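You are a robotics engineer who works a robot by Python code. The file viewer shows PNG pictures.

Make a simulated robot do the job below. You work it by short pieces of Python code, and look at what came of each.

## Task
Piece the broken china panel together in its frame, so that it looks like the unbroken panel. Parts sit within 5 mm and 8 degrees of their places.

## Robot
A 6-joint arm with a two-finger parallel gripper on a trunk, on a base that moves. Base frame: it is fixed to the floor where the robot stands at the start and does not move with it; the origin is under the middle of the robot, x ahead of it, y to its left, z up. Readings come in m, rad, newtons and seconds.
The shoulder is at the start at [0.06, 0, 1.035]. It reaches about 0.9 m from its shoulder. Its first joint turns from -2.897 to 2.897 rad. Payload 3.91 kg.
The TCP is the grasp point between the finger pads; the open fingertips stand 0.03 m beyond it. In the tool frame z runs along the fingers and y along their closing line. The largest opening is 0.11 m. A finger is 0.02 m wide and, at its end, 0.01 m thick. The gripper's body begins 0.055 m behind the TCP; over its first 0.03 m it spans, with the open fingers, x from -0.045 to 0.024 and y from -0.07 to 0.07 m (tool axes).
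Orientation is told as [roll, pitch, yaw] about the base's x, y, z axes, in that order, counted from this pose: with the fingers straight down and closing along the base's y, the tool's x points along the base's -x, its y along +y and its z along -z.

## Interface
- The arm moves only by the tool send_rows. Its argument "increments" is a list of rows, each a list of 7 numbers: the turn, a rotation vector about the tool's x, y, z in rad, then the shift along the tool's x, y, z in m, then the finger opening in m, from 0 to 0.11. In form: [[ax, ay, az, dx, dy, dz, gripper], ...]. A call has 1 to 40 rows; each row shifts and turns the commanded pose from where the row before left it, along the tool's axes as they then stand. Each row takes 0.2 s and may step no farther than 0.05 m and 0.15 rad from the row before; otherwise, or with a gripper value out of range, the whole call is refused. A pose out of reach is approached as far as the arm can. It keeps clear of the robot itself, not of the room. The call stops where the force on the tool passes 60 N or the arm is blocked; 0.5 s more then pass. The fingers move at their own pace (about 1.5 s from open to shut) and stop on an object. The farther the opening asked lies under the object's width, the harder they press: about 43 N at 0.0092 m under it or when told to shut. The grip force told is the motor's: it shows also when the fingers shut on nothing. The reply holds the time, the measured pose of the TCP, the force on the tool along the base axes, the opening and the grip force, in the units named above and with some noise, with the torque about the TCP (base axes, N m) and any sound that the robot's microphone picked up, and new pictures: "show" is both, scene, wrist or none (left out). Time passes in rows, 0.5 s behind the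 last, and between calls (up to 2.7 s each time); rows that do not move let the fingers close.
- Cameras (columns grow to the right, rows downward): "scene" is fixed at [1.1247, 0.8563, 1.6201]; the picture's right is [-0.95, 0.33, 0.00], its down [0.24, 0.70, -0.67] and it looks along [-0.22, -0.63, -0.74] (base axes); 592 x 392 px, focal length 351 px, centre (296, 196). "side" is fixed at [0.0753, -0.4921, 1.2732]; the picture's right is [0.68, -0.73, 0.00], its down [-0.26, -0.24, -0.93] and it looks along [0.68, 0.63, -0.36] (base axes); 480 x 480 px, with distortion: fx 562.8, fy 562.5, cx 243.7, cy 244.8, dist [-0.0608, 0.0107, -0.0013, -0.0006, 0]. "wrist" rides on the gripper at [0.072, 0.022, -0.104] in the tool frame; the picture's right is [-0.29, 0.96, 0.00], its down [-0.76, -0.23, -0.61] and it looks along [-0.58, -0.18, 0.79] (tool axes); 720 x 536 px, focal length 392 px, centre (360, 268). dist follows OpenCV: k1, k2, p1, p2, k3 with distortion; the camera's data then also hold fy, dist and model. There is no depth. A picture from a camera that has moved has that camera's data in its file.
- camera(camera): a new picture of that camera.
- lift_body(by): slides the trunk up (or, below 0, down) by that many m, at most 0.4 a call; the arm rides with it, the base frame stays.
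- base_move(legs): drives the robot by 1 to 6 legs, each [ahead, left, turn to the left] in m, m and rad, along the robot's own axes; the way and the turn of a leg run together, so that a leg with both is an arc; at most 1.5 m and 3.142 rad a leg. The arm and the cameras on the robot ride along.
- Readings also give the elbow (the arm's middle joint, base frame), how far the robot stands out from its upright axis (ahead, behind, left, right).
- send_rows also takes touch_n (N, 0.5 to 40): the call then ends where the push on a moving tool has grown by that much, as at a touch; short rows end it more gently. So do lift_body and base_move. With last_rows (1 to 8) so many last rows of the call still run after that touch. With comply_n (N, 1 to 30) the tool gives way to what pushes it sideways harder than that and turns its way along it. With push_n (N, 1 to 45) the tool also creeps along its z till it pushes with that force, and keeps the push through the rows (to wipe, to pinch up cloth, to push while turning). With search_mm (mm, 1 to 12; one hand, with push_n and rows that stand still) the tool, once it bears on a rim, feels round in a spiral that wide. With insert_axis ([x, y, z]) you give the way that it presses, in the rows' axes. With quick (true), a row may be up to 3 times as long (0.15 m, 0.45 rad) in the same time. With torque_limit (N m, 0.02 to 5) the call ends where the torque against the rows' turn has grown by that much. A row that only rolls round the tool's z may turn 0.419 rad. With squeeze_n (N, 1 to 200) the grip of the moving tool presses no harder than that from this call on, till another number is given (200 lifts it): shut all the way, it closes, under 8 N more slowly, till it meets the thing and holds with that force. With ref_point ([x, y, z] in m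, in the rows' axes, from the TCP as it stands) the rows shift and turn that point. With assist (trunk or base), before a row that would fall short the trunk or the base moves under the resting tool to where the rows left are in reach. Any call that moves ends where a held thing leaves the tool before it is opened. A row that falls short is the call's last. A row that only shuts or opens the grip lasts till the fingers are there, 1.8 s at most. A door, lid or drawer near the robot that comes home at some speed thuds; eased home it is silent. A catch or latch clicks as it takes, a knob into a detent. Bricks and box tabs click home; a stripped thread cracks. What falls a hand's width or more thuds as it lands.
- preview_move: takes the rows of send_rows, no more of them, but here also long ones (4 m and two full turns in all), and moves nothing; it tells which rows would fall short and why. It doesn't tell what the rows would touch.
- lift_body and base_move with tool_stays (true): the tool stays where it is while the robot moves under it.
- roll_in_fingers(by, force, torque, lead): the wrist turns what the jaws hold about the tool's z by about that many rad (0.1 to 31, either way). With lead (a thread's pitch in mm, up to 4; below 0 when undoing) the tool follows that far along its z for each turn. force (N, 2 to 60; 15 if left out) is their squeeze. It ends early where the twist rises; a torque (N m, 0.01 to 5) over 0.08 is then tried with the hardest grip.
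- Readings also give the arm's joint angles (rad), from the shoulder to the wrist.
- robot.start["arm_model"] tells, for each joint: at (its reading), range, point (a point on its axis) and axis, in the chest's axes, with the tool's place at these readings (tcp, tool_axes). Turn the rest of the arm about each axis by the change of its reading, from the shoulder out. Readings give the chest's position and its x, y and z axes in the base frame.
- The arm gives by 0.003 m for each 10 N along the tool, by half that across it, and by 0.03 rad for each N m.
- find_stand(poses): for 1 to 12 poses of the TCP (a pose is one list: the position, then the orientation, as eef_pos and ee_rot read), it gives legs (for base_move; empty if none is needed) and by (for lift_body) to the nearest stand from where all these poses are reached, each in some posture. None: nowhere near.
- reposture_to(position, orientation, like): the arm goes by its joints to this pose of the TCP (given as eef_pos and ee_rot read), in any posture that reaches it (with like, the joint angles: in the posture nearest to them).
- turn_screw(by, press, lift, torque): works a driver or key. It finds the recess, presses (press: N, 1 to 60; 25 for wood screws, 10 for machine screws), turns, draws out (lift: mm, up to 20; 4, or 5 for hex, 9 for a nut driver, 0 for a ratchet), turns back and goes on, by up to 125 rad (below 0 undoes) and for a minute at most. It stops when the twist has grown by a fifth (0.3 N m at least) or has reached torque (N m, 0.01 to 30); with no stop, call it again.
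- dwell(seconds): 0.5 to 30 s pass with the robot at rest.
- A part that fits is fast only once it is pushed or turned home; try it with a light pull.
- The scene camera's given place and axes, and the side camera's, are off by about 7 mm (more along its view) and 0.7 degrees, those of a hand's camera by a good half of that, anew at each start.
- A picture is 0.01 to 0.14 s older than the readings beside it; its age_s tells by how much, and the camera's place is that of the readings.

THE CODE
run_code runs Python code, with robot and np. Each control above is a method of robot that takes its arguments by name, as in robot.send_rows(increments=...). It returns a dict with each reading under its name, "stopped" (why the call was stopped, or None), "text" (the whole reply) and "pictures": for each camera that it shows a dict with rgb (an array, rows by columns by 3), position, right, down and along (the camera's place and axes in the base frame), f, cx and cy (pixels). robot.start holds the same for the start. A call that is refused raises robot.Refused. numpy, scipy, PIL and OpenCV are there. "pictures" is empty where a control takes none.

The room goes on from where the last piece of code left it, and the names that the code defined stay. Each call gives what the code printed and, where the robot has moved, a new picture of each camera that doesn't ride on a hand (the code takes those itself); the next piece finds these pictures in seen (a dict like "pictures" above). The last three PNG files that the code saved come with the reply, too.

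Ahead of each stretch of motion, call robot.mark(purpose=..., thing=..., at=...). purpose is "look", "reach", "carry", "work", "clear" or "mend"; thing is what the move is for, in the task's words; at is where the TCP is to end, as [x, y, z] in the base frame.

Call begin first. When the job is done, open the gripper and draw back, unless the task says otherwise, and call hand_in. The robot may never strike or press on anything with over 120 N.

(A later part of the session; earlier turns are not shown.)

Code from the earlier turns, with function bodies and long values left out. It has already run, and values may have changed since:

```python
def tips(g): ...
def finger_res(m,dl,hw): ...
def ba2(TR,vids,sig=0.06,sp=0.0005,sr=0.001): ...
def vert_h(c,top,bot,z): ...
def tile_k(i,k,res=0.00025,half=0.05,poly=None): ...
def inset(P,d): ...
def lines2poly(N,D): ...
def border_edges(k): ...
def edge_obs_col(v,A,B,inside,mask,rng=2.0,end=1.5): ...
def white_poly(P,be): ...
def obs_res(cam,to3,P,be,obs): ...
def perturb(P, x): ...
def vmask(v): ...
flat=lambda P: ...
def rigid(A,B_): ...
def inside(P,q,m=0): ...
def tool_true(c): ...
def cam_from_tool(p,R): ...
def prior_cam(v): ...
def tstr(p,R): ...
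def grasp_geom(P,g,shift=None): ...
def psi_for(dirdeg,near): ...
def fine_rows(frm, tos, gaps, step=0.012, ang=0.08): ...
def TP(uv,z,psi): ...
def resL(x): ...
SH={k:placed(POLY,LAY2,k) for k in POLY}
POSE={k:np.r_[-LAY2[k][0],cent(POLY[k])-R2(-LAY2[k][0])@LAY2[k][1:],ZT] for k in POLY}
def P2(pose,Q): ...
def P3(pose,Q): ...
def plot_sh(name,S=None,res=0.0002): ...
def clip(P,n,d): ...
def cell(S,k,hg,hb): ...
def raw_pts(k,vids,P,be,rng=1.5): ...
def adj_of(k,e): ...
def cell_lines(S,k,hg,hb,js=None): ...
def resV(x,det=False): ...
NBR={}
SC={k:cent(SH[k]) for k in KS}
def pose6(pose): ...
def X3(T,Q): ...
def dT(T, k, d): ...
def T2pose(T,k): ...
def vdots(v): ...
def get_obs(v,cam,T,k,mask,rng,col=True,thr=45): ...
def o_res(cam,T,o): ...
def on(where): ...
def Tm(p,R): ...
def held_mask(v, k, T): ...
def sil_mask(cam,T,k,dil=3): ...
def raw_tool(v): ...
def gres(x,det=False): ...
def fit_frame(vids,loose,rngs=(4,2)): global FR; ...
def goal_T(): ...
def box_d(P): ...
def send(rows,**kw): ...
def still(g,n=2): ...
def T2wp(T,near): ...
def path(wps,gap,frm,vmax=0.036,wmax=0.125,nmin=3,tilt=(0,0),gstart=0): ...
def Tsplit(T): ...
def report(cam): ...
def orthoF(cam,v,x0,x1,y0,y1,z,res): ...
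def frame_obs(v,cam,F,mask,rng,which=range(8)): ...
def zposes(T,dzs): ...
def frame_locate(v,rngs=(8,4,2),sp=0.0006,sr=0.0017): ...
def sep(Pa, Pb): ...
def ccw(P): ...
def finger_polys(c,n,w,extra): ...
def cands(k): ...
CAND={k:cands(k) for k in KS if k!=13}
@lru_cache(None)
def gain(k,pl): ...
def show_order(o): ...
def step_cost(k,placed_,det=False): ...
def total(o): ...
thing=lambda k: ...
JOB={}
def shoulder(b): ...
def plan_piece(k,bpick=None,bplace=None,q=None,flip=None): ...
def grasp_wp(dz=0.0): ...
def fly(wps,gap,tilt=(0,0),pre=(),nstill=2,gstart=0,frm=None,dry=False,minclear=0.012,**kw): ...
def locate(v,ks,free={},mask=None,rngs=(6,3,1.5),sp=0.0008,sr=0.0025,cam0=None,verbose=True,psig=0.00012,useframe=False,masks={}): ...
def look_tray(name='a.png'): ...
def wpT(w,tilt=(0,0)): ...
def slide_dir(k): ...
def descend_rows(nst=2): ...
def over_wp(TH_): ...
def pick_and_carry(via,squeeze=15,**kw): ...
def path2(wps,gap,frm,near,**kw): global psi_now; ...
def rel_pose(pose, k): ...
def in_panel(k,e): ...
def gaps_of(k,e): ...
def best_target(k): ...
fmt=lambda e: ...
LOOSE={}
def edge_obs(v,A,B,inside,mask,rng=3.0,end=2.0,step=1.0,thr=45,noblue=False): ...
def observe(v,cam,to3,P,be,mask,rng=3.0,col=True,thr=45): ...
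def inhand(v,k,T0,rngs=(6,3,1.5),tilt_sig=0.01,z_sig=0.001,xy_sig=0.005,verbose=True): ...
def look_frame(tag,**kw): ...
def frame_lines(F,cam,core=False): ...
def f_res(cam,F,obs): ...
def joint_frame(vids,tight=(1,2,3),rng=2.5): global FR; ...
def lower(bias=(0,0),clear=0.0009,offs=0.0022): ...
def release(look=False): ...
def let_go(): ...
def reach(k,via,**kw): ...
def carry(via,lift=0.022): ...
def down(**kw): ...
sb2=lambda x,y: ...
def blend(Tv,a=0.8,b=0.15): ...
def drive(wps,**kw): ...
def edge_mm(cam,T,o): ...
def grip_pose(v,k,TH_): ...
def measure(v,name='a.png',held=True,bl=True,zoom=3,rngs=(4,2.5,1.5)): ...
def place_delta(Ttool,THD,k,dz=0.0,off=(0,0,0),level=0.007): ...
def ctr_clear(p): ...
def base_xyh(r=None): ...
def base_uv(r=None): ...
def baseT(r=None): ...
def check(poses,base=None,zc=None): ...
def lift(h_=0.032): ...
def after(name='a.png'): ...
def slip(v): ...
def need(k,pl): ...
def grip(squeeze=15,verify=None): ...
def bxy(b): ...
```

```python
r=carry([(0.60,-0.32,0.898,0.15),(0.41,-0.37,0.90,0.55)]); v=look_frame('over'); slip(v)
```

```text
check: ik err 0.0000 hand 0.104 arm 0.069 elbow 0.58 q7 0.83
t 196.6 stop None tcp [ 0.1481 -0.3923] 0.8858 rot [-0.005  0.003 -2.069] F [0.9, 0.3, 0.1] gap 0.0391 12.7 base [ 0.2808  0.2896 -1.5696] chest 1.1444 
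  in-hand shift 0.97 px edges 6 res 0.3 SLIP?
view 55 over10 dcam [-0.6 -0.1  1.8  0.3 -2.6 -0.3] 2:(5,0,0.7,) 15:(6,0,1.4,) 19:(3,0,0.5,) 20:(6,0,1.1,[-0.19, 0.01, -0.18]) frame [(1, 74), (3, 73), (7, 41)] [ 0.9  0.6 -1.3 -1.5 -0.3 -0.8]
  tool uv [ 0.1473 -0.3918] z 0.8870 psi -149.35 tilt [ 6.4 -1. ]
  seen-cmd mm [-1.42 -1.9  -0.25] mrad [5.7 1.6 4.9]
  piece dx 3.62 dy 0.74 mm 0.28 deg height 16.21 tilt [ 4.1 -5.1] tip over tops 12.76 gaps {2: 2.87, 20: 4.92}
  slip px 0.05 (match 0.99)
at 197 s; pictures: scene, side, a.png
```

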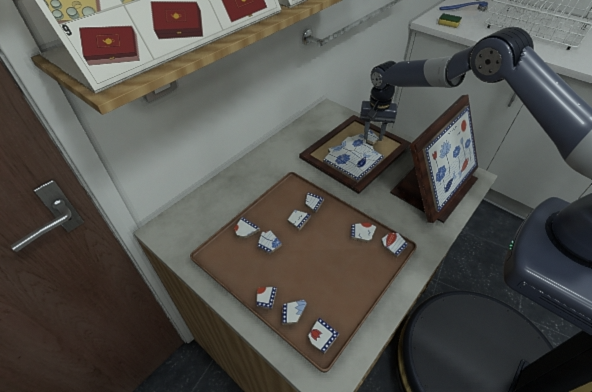

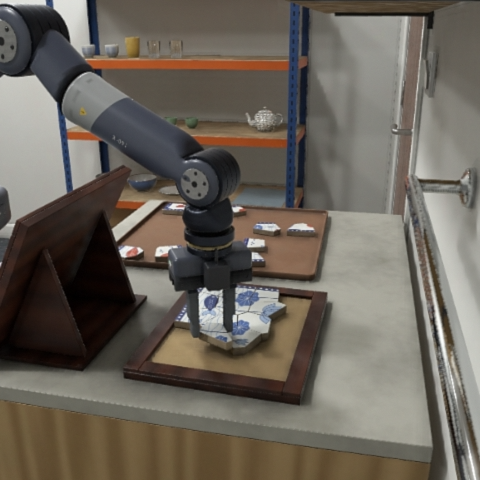

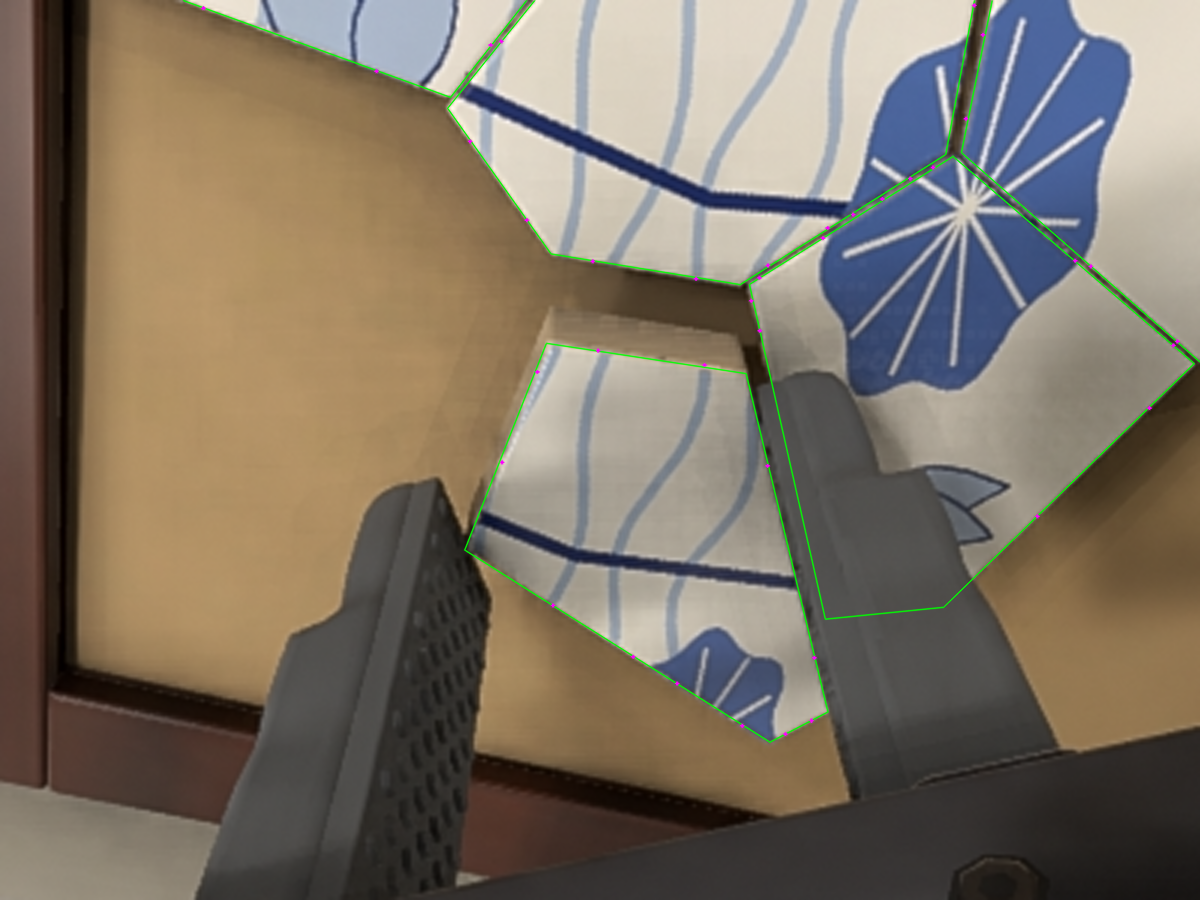

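```python
r=down(bias=(0.0005,0))
```

```text
target dx 0.45 dy 0.09 mm -0.12 deg depth 3.50 slide [ 2.  -0.9] True
t 198.8 stop None tcp [ 0.1522 -0.3912] 0.8763 rot [ 0.007  0.006 -2.079] F [-0.2, -1.5, 1.2] gap 0.0393 12.4 base [ 0.2808  0.2896 -1.5696] chest 1.1444 
  in-hand shift 0.59 px edges 5 res 0.6 
view 56 down10 dcam [-0.3 -0.3 -0.4 -0.7 -1.3  0.1] 2:(4,0,0.4,) 15:(7,0,2.0,) 19:(3,0,0.3,) 20:(5,0,1.0,) frame [(1, 72), (3, 23), (7, 44)] [ 1.1  0.7 -1.3 -1.4 -0.  -0.4]
  tool uv [ 0.151  -0.3914] z 0.8755 psi -149.85 tilt [ 1.7 -9.5]
  seen-cmd mm [ 0.31 -0.16  0.27] mrad [ 0.1 -7.1  2.4]
  piece dx -0.14 dy 0.37 mm -0.22 deg height 4.76 tilt [-4.4 -0.4] tip over tops 1.27 gaps {2: 1.04, 20: 1.0}
at 199 s; pictures: scene, side, a.png
```

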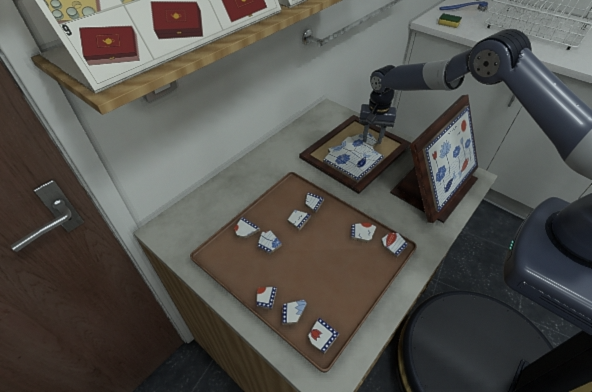

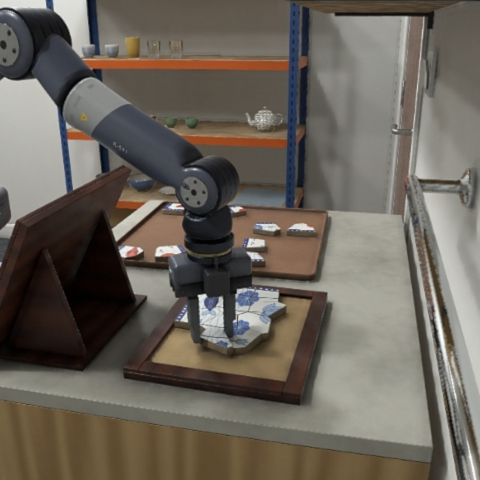

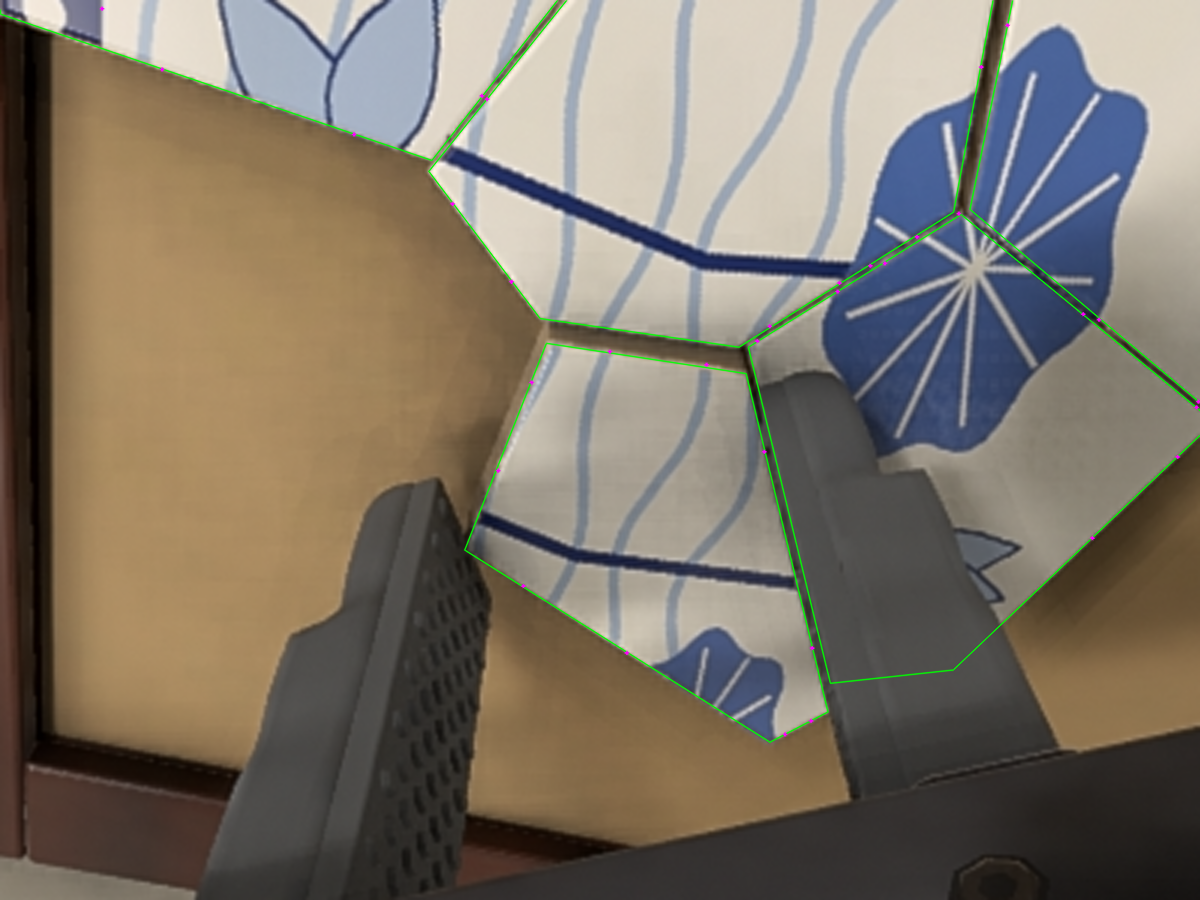

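```python
r=let_go(); v=after()
from PIL import Image, ImageDraw
pl=set(on('frame'))
cs=[q for q in sorted(CAND[4],key=lambda q:q['cost'])]
seenk={}
for q in cs:
    if q['kind'] not in seenk or q['rim']>seenk[q['kind']]['rim']+0.001 and q['cost']<seenk[q['kind']]['cost']+0.2: seenk.setdefault(q['kind'],q)
for q in cs[:40]: print(q['kind'],round(q['w']*1e3,1),round(q['cost'],2),q['blk'],round(q['rim']*1e3,1),np.round(q['s'],4))
print(np.round(P2(POSE[4],SH[4]),4), np.round(SH[4],4), SC[4], NBR[4])
```

```text
t 200.4 stop None tcp [ 0.1508 -0.3909] 0.8935 rot [ 0.005  0.008 -2.079] F [0.0, -0.1, -0.3] gap 0.0451 0.1 base [ 0.2808  0.2896 -1.5696] chest 1.1444 
view 57 after10 dcam [ 0.6 -0.1  0.3 -0.1 -2.7 -0.5] 2:(5,0,0.6,[1.84, -0.69, 0.27]) 10:(5,0,0.8,[-0.3, 0.28, -0.46]) 15:(6,0,1.3,[1.72, -0.03, 0.14]) 19:(3,0,0.6,) 20:(5,0,0.9,) frame [(1, 59), (3, 104), (7, 41)] [ 1.8  1.7  1.2  0.7 -0.5 -1.1]
  tool uv [ 0.1509 -0.3913] z 0.8931 psi -149.87 tilt [  3.6 -11.1]
  seen-cmd mm [-0.01  0.1  -0.64] mrad [ 2.  -7.7  1.8]
   {10: 'dx -0.01 dy -0.03 mm -1.09 deg', 2: 'dx -2.27 dy 1.17 mm 0.64 deg', 20: 'dx 0.16 dy -0.49 mm 0.26 deg'} gaps {2: 2.88, 20: 0.74}
e1-v5 72.0 0.04 {10, 19, 14} -11.9 0.0
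e1-v5 72.0 0.06 {10, 19, 14} -13.2 -0.002
e1-v5 72.0 0.06 {10, 19, 14} -10.6 0.002
e1-v5 72.0 0.1 {10, 19, 14} -9.2 0.004
w2-5(7) 58.5 0.17 {10, 14} -1.0 -0.008
e1-v5 72.0 0.21 {19, 14} -14.5 -0.004
w2-5(7) 58.3 0.27 {10, 14} -1.2 -0.01
w2-5(7) 58.8 0.27 {10, 14} -0.9 -0.006
e1-v5 72.0 0.28 {10, 19, 14} -7.9 0.006
w2-5(7) 58.1 0.37 {10, 18, 14} -1.3 -0.012
w2-5(7) 59.0 0.37 {10, 14} -0.8 -0.004
e0-v4 57.3 0.37 {18, 19, 20} -15.1 0.004
e0-v4 57.3 0.39 {18, 19, 20} -15.9 0.006
e0-v4 57.3 0.41 {18, 19, 20} -16.7 0.008
w0-4(15) 55.5 0.44 {18, 19} -12.6 -0.008
w2-5(7) 57.8 0.47 {10, 18, 14} -1.5 -0.014
w2-5(7) 59.2 0.47 {10} -0.6 -0.002
e0-v4 57.3 0.49 {18, 19, 20} -14.4 0.002
w0-4(15) 55.0 0.54 {18, 19} -11.8 -0.01
w0-4(15) 56.1 0.54 {18, 19} -13.4 -0.006
w0-4(15) 54.5 0.64 {18, 19} -11.0 -0.012
w0-4(15) 56.6 0.64 {18, 19} -14.2 -0.004
w0-4(15) 53.9 0.74 {18, 19} -10.2 -0.014
e5-v3 59.9 0.9 {10, 20} 1.0 -0.008
[[ 0.4498 -0.0895]
 [ 0.4332 -0.1285]
 [ 0.4487 -0.146 ]
 [ 0.478  -0.1516]
 [ 0.4919 -0.1369]
 [ 0.4979 -0.0929]] [[ 0.0708 -0.0994]
 [ 0.0847 -0.0593]
 [ 0.068  -0.043 ]
 [ 0.0383 -0.0395]
 [ 0.0255 -0.055 ]
 [ 0.0226 -0.0994]] [ 0.05138579 -0.07106936] [18, 14, 10, 20, 19, -4]
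at 200 s; pictures: scene, side, a.png
```

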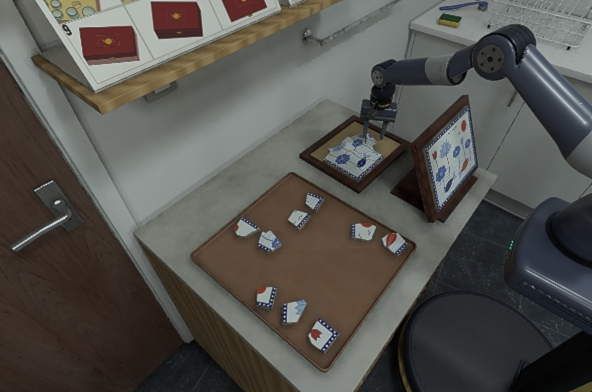

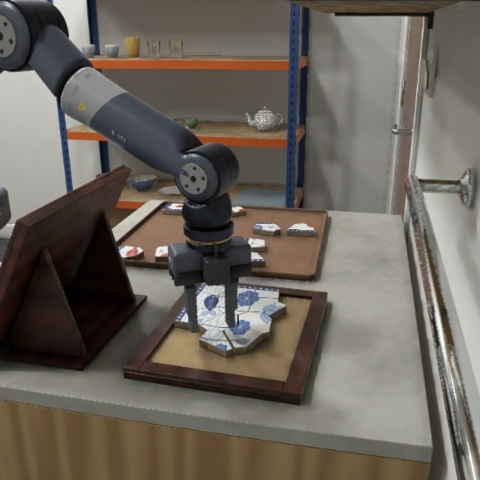

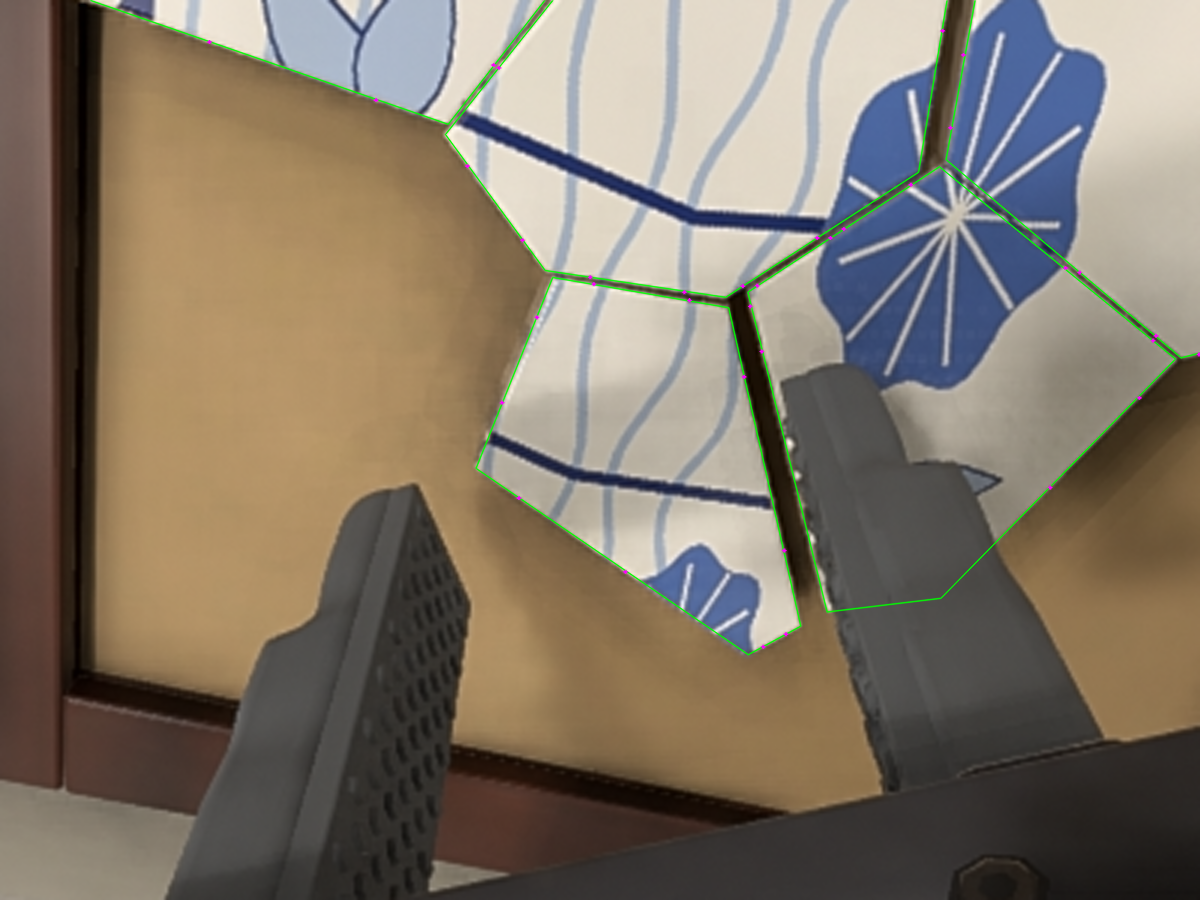

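```python
for j in (2,15,11,20,10): LOOSE[j]=0.002
v=look_frame('after',held=False,name=None)
cam=v['cam'] if 'cam' in v else None
print(v.keys())
for j in on('frame'): print(j,fmt(rel_pose(POSE[j],j)))
for k in [4,18,14,17,5,1,16,8,9]:
    e=best_target(k); print(k,NBR[k],fmt(e),{j:round(float(g)*1e3,2) for j,g in gaps_of(k,e).items()})
Image.fromarray(v['rgb'].astype(np.uint8)).resize((1440,1072),Image.LANCZOS).save('a.png')
```

```text
view 58 after10 dcam [ 0.7 -0.3  0.3  0.4 -2.4  0.2] 2:(5,0,0.5,) 10:(5,0,0.8,) 15:(6,0,1.3,) 19:(3,0,0.6,) 20:(5,0,1.1,) frame [(1, 58), (3, 105), (7, 41)] [ 1.2  1.2  0.6  0.2  0.3 -0.3]
  tool uv [ 0.1509 -0.3914] z 0.8931 psi -149.83 tilt [  4.1 -10.9]
  seen-cmd mm [ 0.04 -0.12 -0.06] mrad [ 2.2 -6.3  2.1]
dict_keys(['position', 'right', 'down', 'along', 'f', 'cx', 'cy', 'age_s', 'rgb', 'sd', 'tag', 'r', 'i', 'placed', 'mask', 'Y', 'Cb', 'BR', 'dots'])
2 dx -2.34 dy 1.30 mm 0.70 deg
3 dx 0.15 dy -0.84 mm 0.55 deg
6 dx -0.37 dy -0.44 mm -0.20 deg
7 dx -0.18 dy -0.18 mm 0.49 deg
10 dx -0.04 dy 0.10 mm -1.03 deg
11 dx -0.76 dy -0.58 mm 0.82 deg
12 dx -0.66 dy -0.39 mm 0.37 deg
13 dx 0.36 dy 0.07 mm 0.08 deg
15 dx -1.92 dy 1.01 mm 0.05 deg
19 dx -0.29 dy 0.52 mm 0.75 deg
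20 dx 0.15 dy -0.40 mm 0.23 deg
4 [18, 14, 10, 20, 19, -4] dx 0.11 dy -0.10 mm -0.01 deg {10: 1.3, 20: 1.02, 19: 1.33, -4: 1.43}
18 [-1, 14, 4, -4] dx 0.00 dy 0.00 mm 0.00 deg {-1: 1.84, -4: 1.53}
14 [17, 10, 4, 18, -1] dx 0.13 dy -0.06 mm -0.25 deg {10: 1.05, -1: 1.62}
17 [9, 8, 2, 10, 14, -1] dx -0.27 dy -0.01 mm -0.16 deg {2: 2.5, 10: 1.03, -1: 2.02}
5 [1, 11, 15, 16, -2] dx -1.31 dy 0.48 mm -0.00 deg {11: 1.71, 15: 0.49, -2: 1.04}
1 [6, 11, 5, -2, -3] dx -0.37 dy 0.05 mm 0.38 deg {6: 1.49, 11: 0.96, -2: 1.29, -3: 1.3}
16 [5, 15, 8, -2] dx -0.12 dy 0.52 mm 0.01 deg {15: 0.62, -2: 1.0}
8 [15, 2, 17, 9, -2, 16] dx -0.12 dy 0.09 mm 0.69 deg {15: 2.31, 2: 0.89, -2: 1.21}
9 [8, 17, -1, -2] dx 0.00 dy 0.00 mm 0.00 deg {-1: 1.84, -2: 1.53}
at 200 s; pictures: a.png
```

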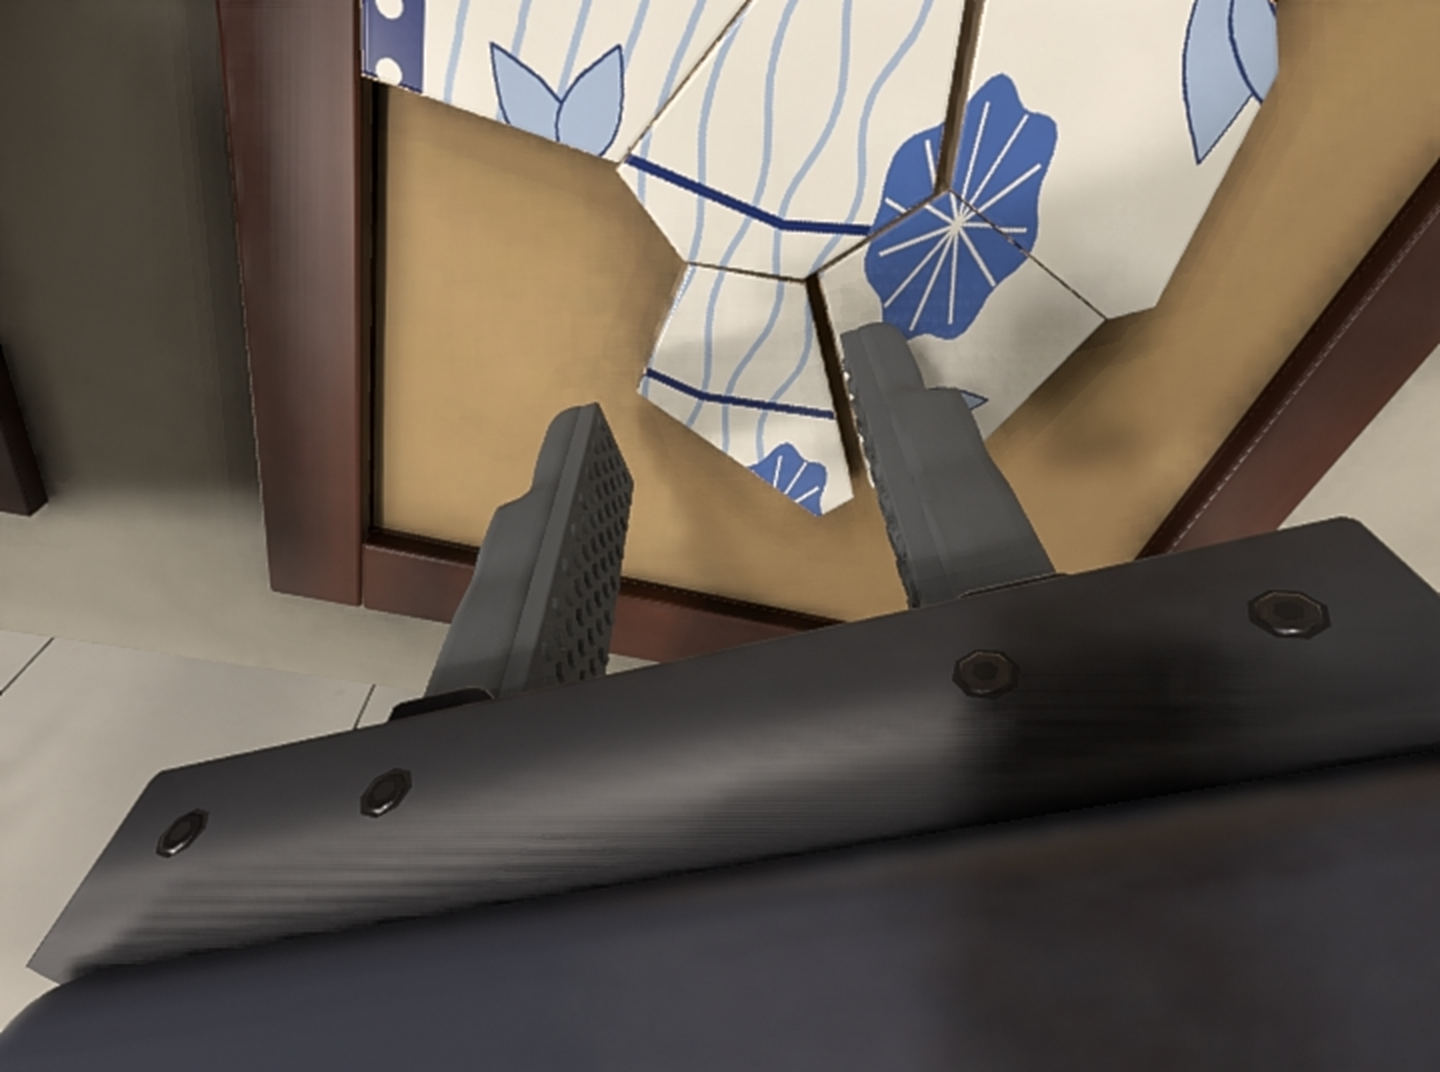

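```python
r=reach(4,via=[(0.40,-0.36,0.905,0.55),(0.478,-0.25,0.90,0.85)],flip=1); v=look_tray()
```

```text
4 e5-v3 w 59.9 DROP pick [ 0.475 -0.121] reach 0.401 place [ 0.167 -0.347] reach 0.587 
  opts [[197.0, 0.0, -4.0, -2.0, -57.0, -99.0], [158.0, 180.0, -184.0, -182.0, 123.0, 81.0]]
  check: ik err 0.0000 hand 0.072 arm 0.074 elbow 0.73 q7 2.15
t 204.9 stop None tcp [ 0.476  -0.1209] 0.8789 rot [-1.000e-03 -1.000e-03 -2.674e+00] F [-0.1, -0.3, -0.1] gap 0.073 0.1 base [ 0.2808  0.2881 -1.5696] chest 1.1458 
view 59 pre4 dcam [ 0.8  0.4  0.1 -1.7  2.6 -0.1] 4:(7,0,0.4,) 8:(7,2,0.7,) frame [] []
  tool uv [ 0.4763 -0.1203] z 0.8795 psi -183.93 tilt [-1.6  2.7]
  seen-cmd mm [1.23 1.02 0.16] mrad [-1.6  2.7  1.7]
at 205 s; pictures: scene, side, a.png
```

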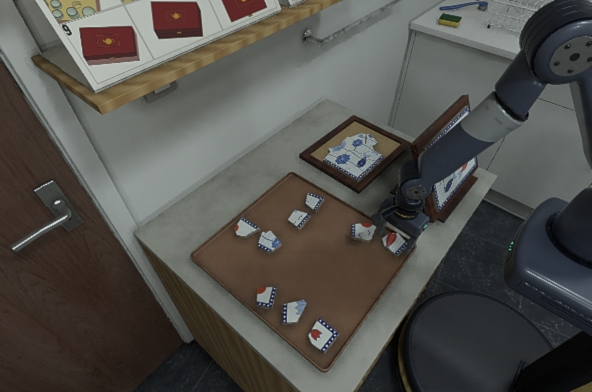

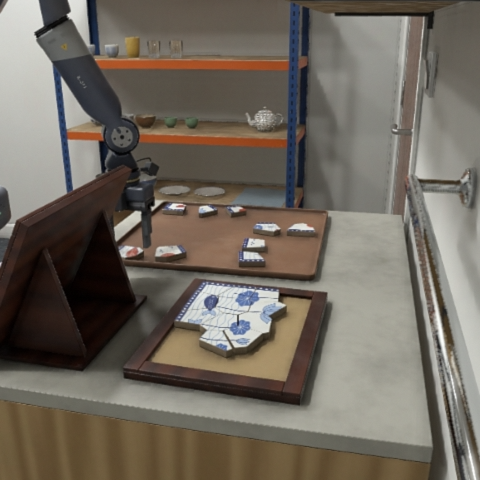

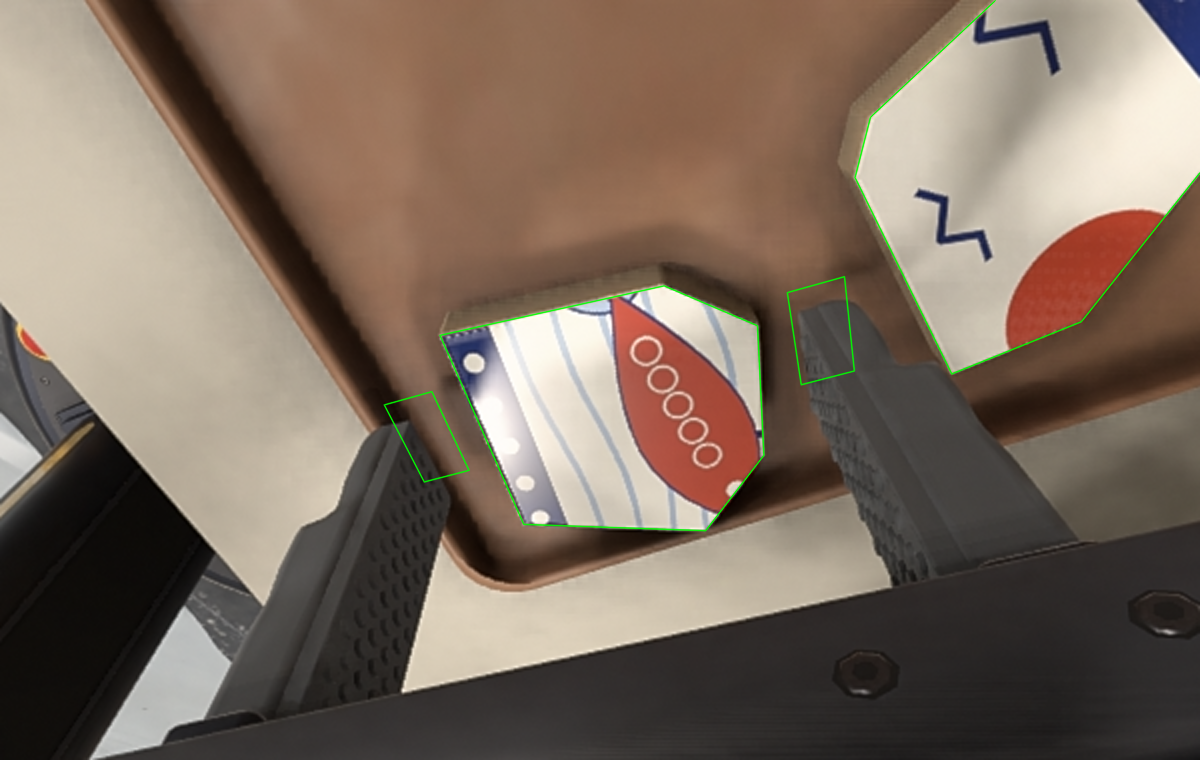

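```python
JOB['open']=0.068
grip()
```

```text
t 206.3 stop None tcp [ 0.4752 -0.1211] 0.8632 rot [-1.00e-03 -3.00e-03 -2.68e+00] F [0.5, 1.3, 0.1] gap 0.0699 0.1 base [ 0.2808  0.2882 -1.5696] chest 1.1458 
  height error -0.50 mm
t 207.8 stop None tcp [ 0.4743 -0.1216] 0.8638 rot [-2.00e-03 -3.00e-03 -2.68e+00] F [-0.2, -0.5, 2.0] gap 0.0596 12.7 base [ 0.2807  0.2882 -1.5696] chest 1.1458 
view 61 grip4 dcam [ 0.6  0.1 -0.1 -0.2 -0.1  0.3] 4:(7,1,0.9,[0.7, 0.07, -0.0]) 8:(6,1,0.8,) frame [] []
  tool uv [ 0.4744 -0.1221] z 0.8637 psi -184.26 tilt [0.  3.1]
  in hand: centre [-7.71 -1.66 26.36] normal [-2.8 -1.4] moved on closing [-0.32 -0.82] 0.66 edges [(0, '', [0.07, -0.03]), (1, '', [-0.07, 0.07]), (1, 'c', [0.13, 0.04]), (2, '', [-0.01, 0.11]), (3, '', [-0.02, -0.06]), (4, '', [0.29, 0.01]), (5, '', [-0.02, -0.05])]
  seen-cmd mm [-0.54 -0.89  0.34] mrad [ 0.   3.1 -1.3]
  depth 3.64
at 208 s; pictures: scene, side, b.png
```

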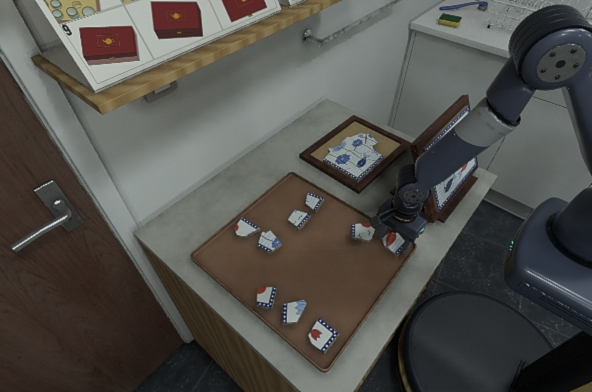

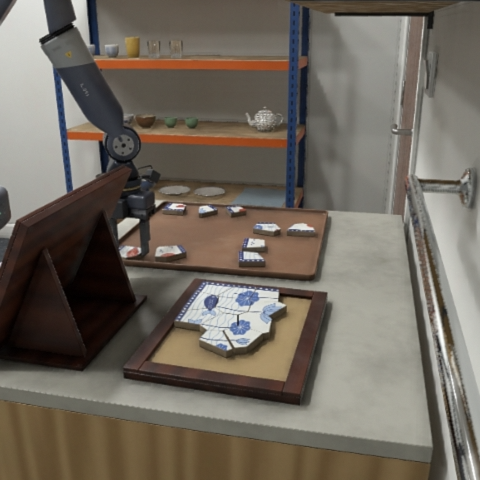

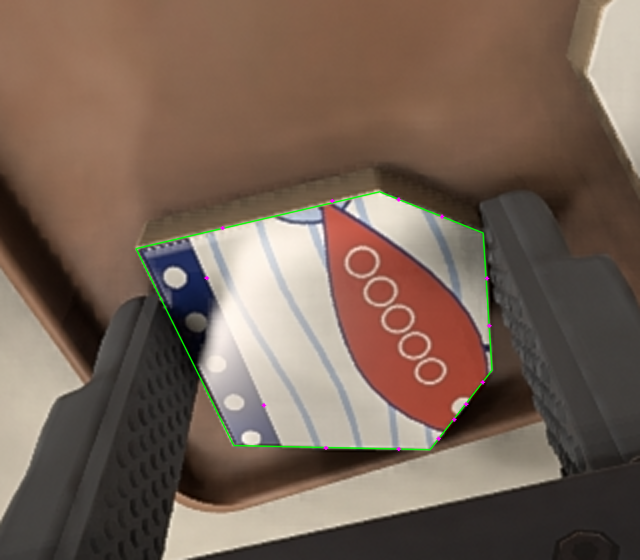

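```python
r=carry([(0.478,-0.25,0.90,0.3),(0.40,-0.355,0.902,0.6)]); v=look_frame('over'); slip(v)
```

```text
check: ik err 0.0000 hand 0.050 arm 0.064 elbow 0.95 q7 2.15
t 212.3 stop None tcp [ 0.1651 -0.3448] 0.8863 rot [-2.000e-03 -3.000e-03 -2.652e+00] F [-0.3, -0.7, -1.0] gap 0.0596 13.3 base [ 0.2794  0.2877 -1.5696] chest 1.1453 
  in-hand shift 0.38 px edges 7 res 0.7 
view 62 over4 dcam [ 0.3 -1.   1.2 -1.   1.2 -0.6] 2:(6,0,0.3,) 3:(2,1,0.9,) 10:(3,0,0.4,) 15:(4,0,1.5,[-0.23, 0.15, 0.27]) 19:(4,1,0.8,) 20:(6,0,0.6,) frame [] []
  tool uv [ 0.1641 -0.3453] z 0.8864 psi -182.73 tilt [-1.7  4.3]
  seen-cmd mm [-1.04 -0.52 -0.66] mrad [-1.7  2.8 -1.2]
  piece dx 2.67 dy -1.34 mm -0.07 deg height 15.85 tilt [1.2 1.6] tip over tops 12.17 gaps {10: 2.24, 20: 3.86, 19: 3.92, -4: 0.16}
  slip px 0.06 (match 0.89)
at 212 s; pictures: scene, side, a.png
```

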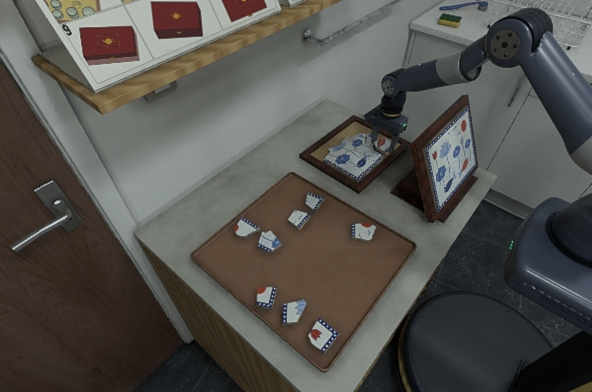

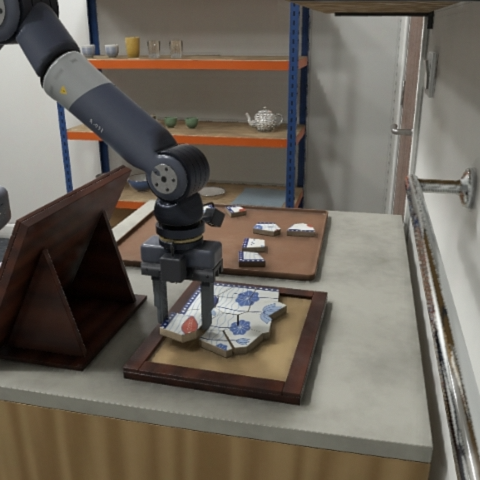

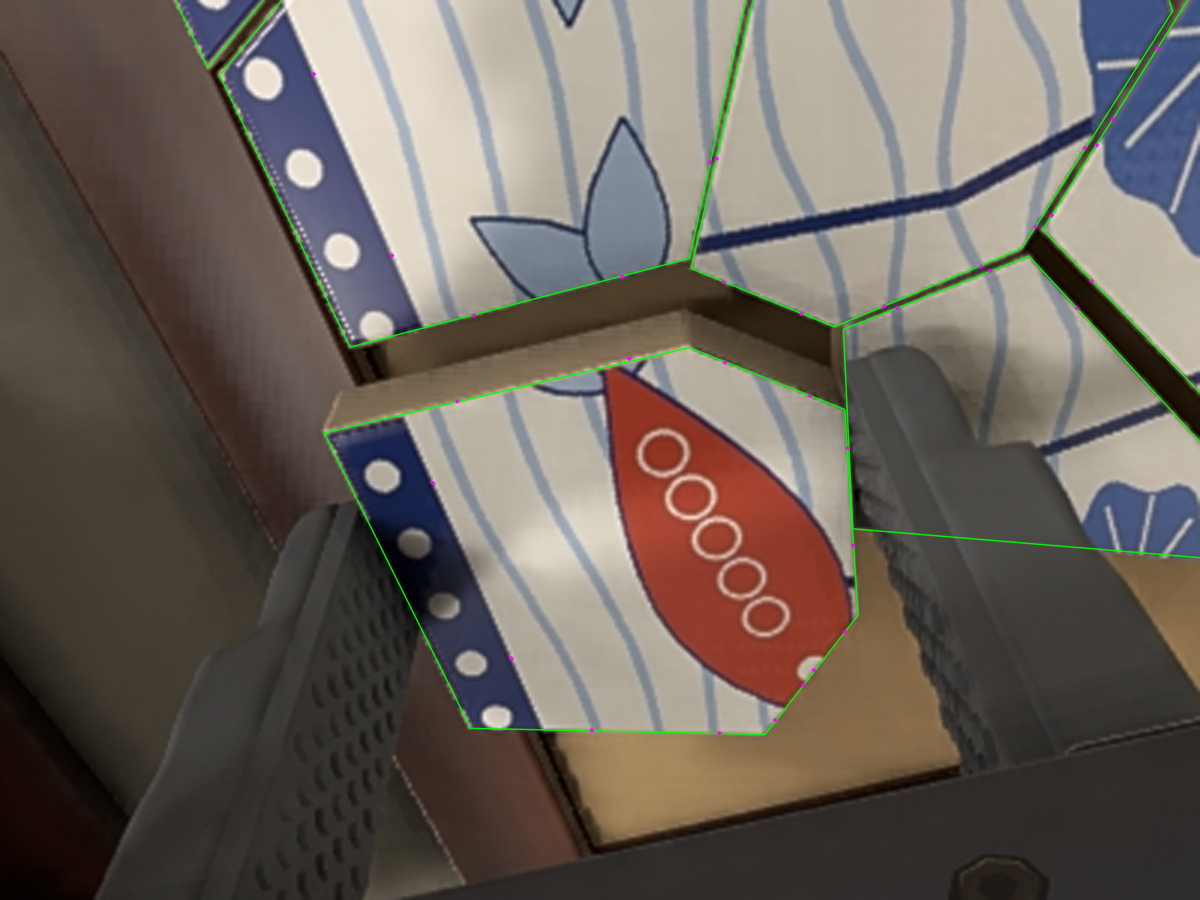

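```python
r=down(bias=(0.0003,0),clear=0.0016)
```

```text
target dx 0.38 dy -0.05 mm -0.02 deg depth 3.64 slide [ 1.4 -1.7] False
t 214.7 stop None tcp [ 0.1668 -0.3457] 0.8775 rot [-2.000e-03 -3.000e-03 -2.652e+00] F [0.0, 0.1, -1.2] gap 0.0596 12.7 base [ 0.2795  0.2878 -1.5696] chest 1.1453 
  in-hand shift 0.30 px edges 7 res 0.8 
view 63 down4 dcam [ 0.2 -0.6 -0.2 -1.   0.2  0.4] 2:(6,0,0.4,) 3:(2,2,1.5,) 10:(3,0,0.4,) 15:(4,0,0.9,) 19:(3,0,0.5,) 20:(5,0,1.1,) frame [] []
  tool uv [ 0.1667 -0.3466] z 0.8766 psi -182.69 tilt [-1.2  3.3]
  seen-cmd mm [ 0.15 -0.06  0.58] mrad [-0.9  1.3 -1.2]
  piece dx -0.05 dy -0.11 mm -0.03 deg height 5.95 tilt [0.2 1.1] tip over tops 2.28 gaps {10: 1.34, 20: 1.09, 19: 1.14, -4: 1.4}
at 215 s; pictures: scene, side, a.png
```

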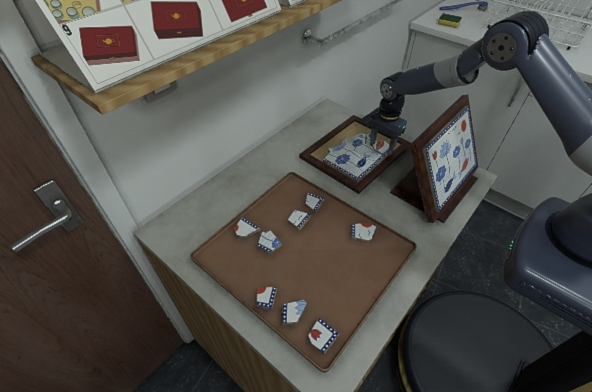

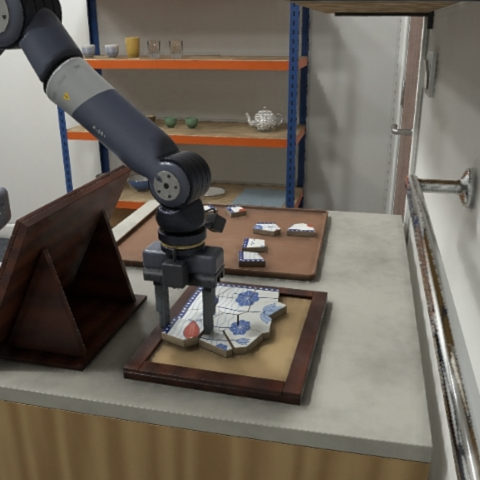

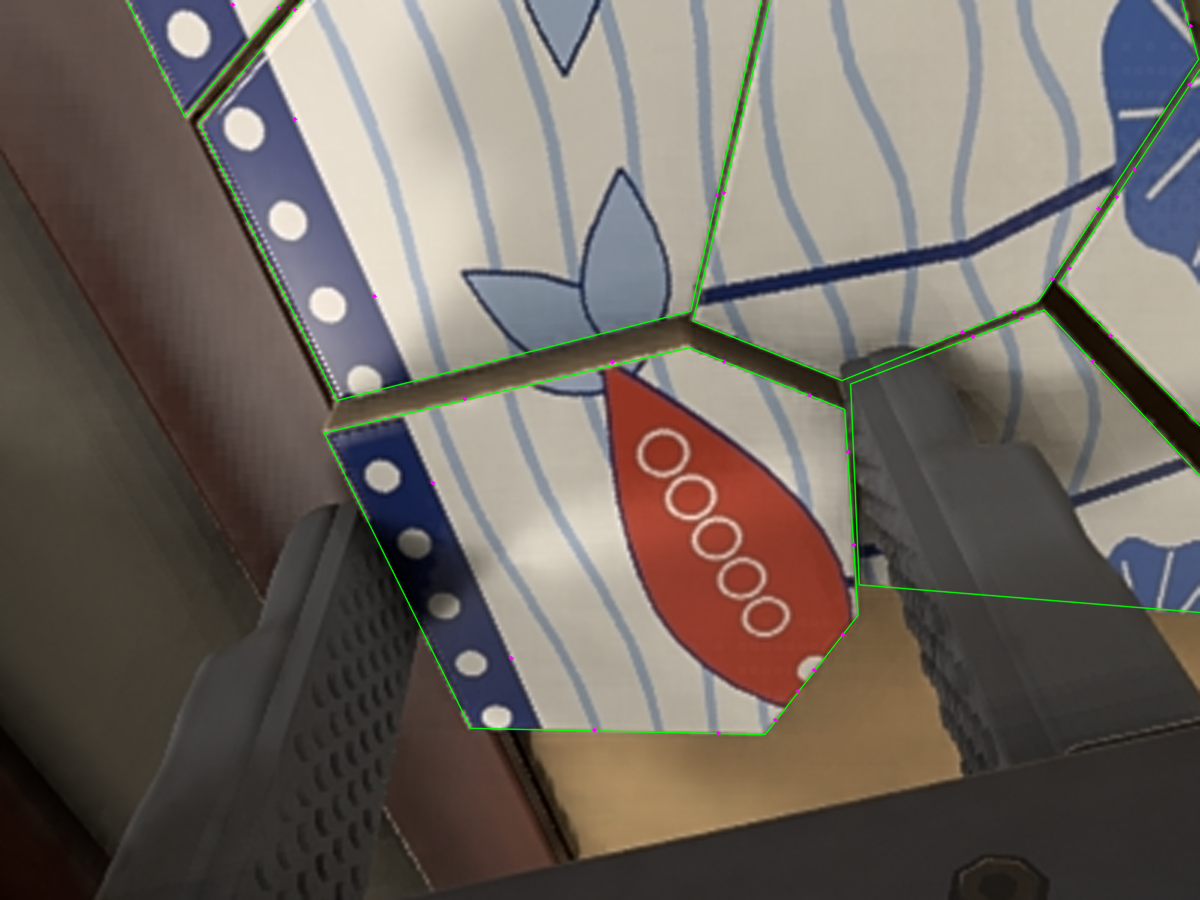

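```python
def let_go(dn=0.0):
    rows,op=release(); rows=([[0,0,0,0,0,dn,0.0]] if dn>0 else [])+rows+[[0,0,0,0,0,-d,op] for d in(0.003,0.008,0.008)]; return send(rows)
r=let_go(0.0006); v=after()
```

```text
t 216.6 stop None tcp [ 0.1681 -0.3461] 0.8957 rot [-2.000e-03 -3.000e-03 -2.652e+00] F [-0.1, 0.1, -0.8] gap 0.0657 0.0 base [ 0.2796  0.2877 -1.5696] chest 1.1453 
view 64 after4 dcam [ 0.3 -0.2 -0.  -3.5  0.9 -0.1] 2:(6,0,0.5,) 3:(2,1,0.8,) 4:(7,4,1.0,[0.18, 0.39, 0.01]) 10:(4,0,0.3,) 15:(5,0,0.7,) 19:(4,3,1.2,) 20:(6,0,1.1,) frame [] []
  tool uv [ 0.1676 -0.346 ] z 0.8948 psi -182.69 tilt [-3.4  4.4]
  seen-cmd mm [ 0.9   0.67 -0.17] mrad [-3.   2.2 -1.1]
   {4: 'dx -0.39 dy -0.37 mm -0.01 deg', 10: 'dx -0.10 dy 0.03 mm -0.98 deg', 20: 'dx 0.00 dy -0.24 mm 0.21 deg', 19: 'dx -0.30 dy 0.64 mm 0.88 deg'} gaps {10: 1.56, 20: 1.02, 19: 0.8, -4: 1.15}
at 217 s; pictures: scene, side, a.png
```

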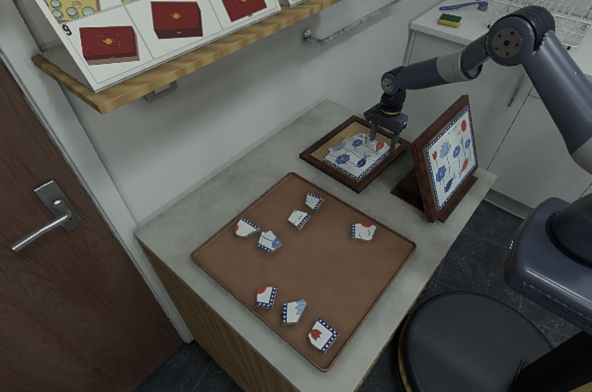

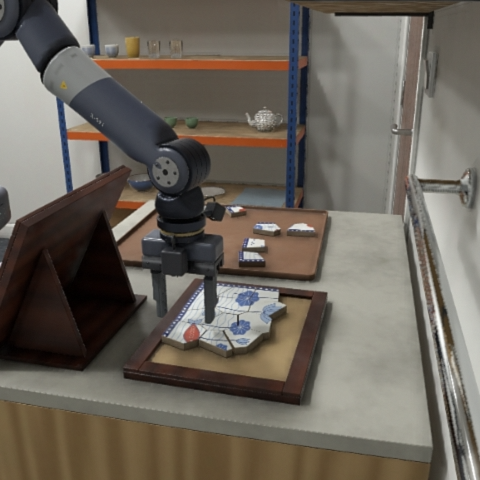

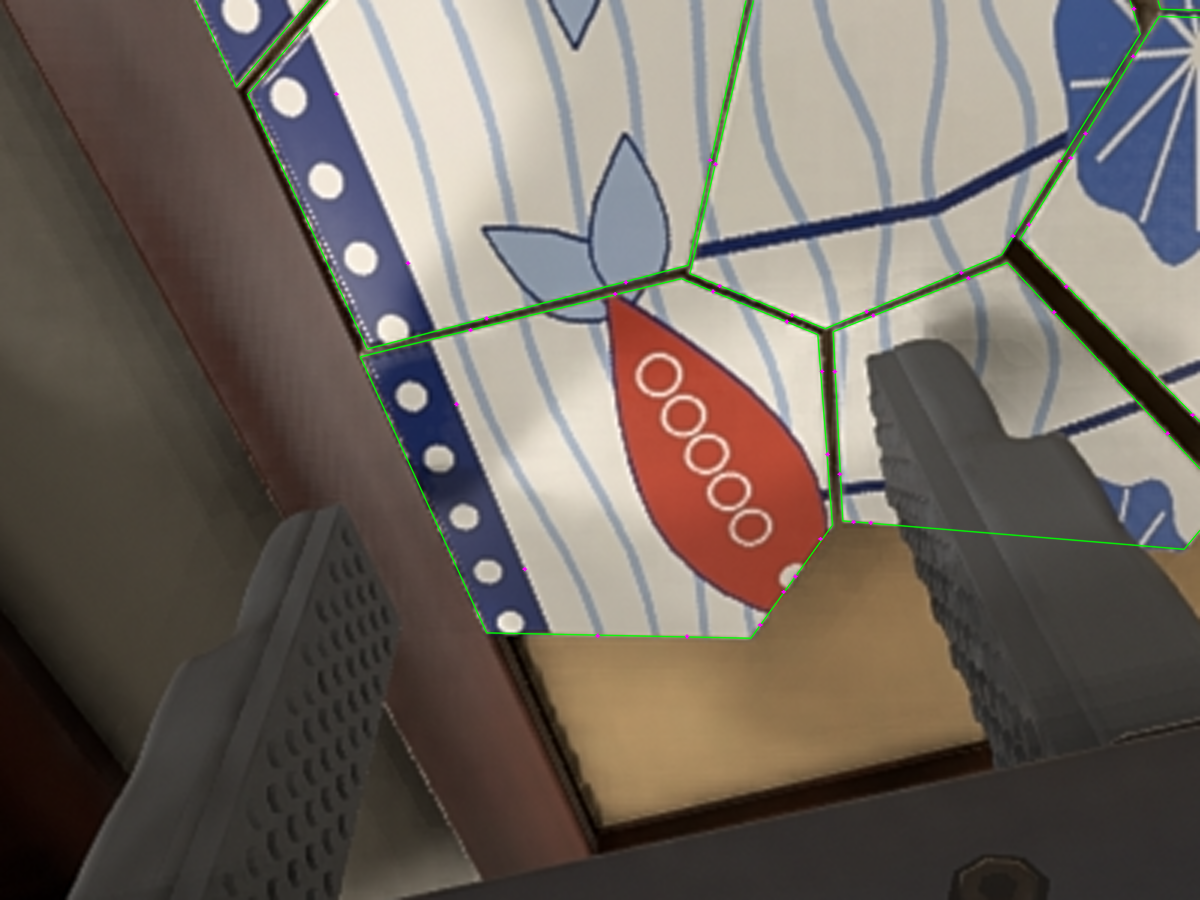

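```python
plan_piece(18); q=JOB['q']; print(np.round(SH[18]*1e3,1).tolist(),SC[18],q)
r=reach(18,via=[(0.36,-0.37,0.90,0.6)],flip=0); v=look_tray()
```

```text
18 w1-3(18) w 46.9 free pick [ 0.497 -0.376] reach 0.641 place [ 0.111 -0.336] reach 0.589 
  opts [[61.0, 0.0, -158.0, -173.0, 88.0, 66.0], [253.0, 180.0, 22.0, 7.0, -92.0, -114.0]]
[[129.4, -99.4], [129.4, -45.2], [85.9, -59.7], [72.2, -99.4]] [ 0.10555182 -0.07697913] {'k': 18, 'c': array([ 0.09961507, -0.07785225]), 'n': array([-0.15960495,  0.98718097]), 'w': np.float64(0.04692142060733894), 'cost': np.float64(0.7198916588766043), 'kind': 'w1-3(18)', 's': np.float64(0.006), 'blk': {14}, 'tray': set(), 'rim': np.float64(0.03650554527995692)}
18 w1-3(18) w 46.9 free pick [ 0.497 -0.376] reach 0.641 place [ 0.111 -0.336] reach 0.589 
  opts [[61.0, 0.0, -158.0, -173.0, 88.0, 66.0], [253.0, 180.0, 22.0, 7.0, -92.0, -114.0]]
  check: ik err 0.0000 hand 0.053 arm 0.072 elbow 0.66 q7 1.54
t 220.1 stop None tcp [ 0.4983 -0.3742] 0.8791 rot [-3.00e-03 -1.00e-03 -2.23e+00] F [-0.5, 0.1, 0.1] gap 0.0599 0.0 base [ 0.2814  0.2882 -1.5696] chest 1.1455 
view 65 pre18 dcam [ 1.  -0.4 -1.  -3.2  1.6  0.8] 8:(2,1,0.8,) 16:(4,2,1.2,) 18:(4,10,0.7,[-0.18, 0.03, 0.0]) frame [] []
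  tool uv [ 0.4979 -0.3754] z 0.8780 psi -158.44 tilt [-1.2  4.9]
  seen-cmd mm [ 0.59  0.08 -0.68] mrad [-1.2  4.9 -4.3]
at 220 s; pictures: scene, side, a.png
```

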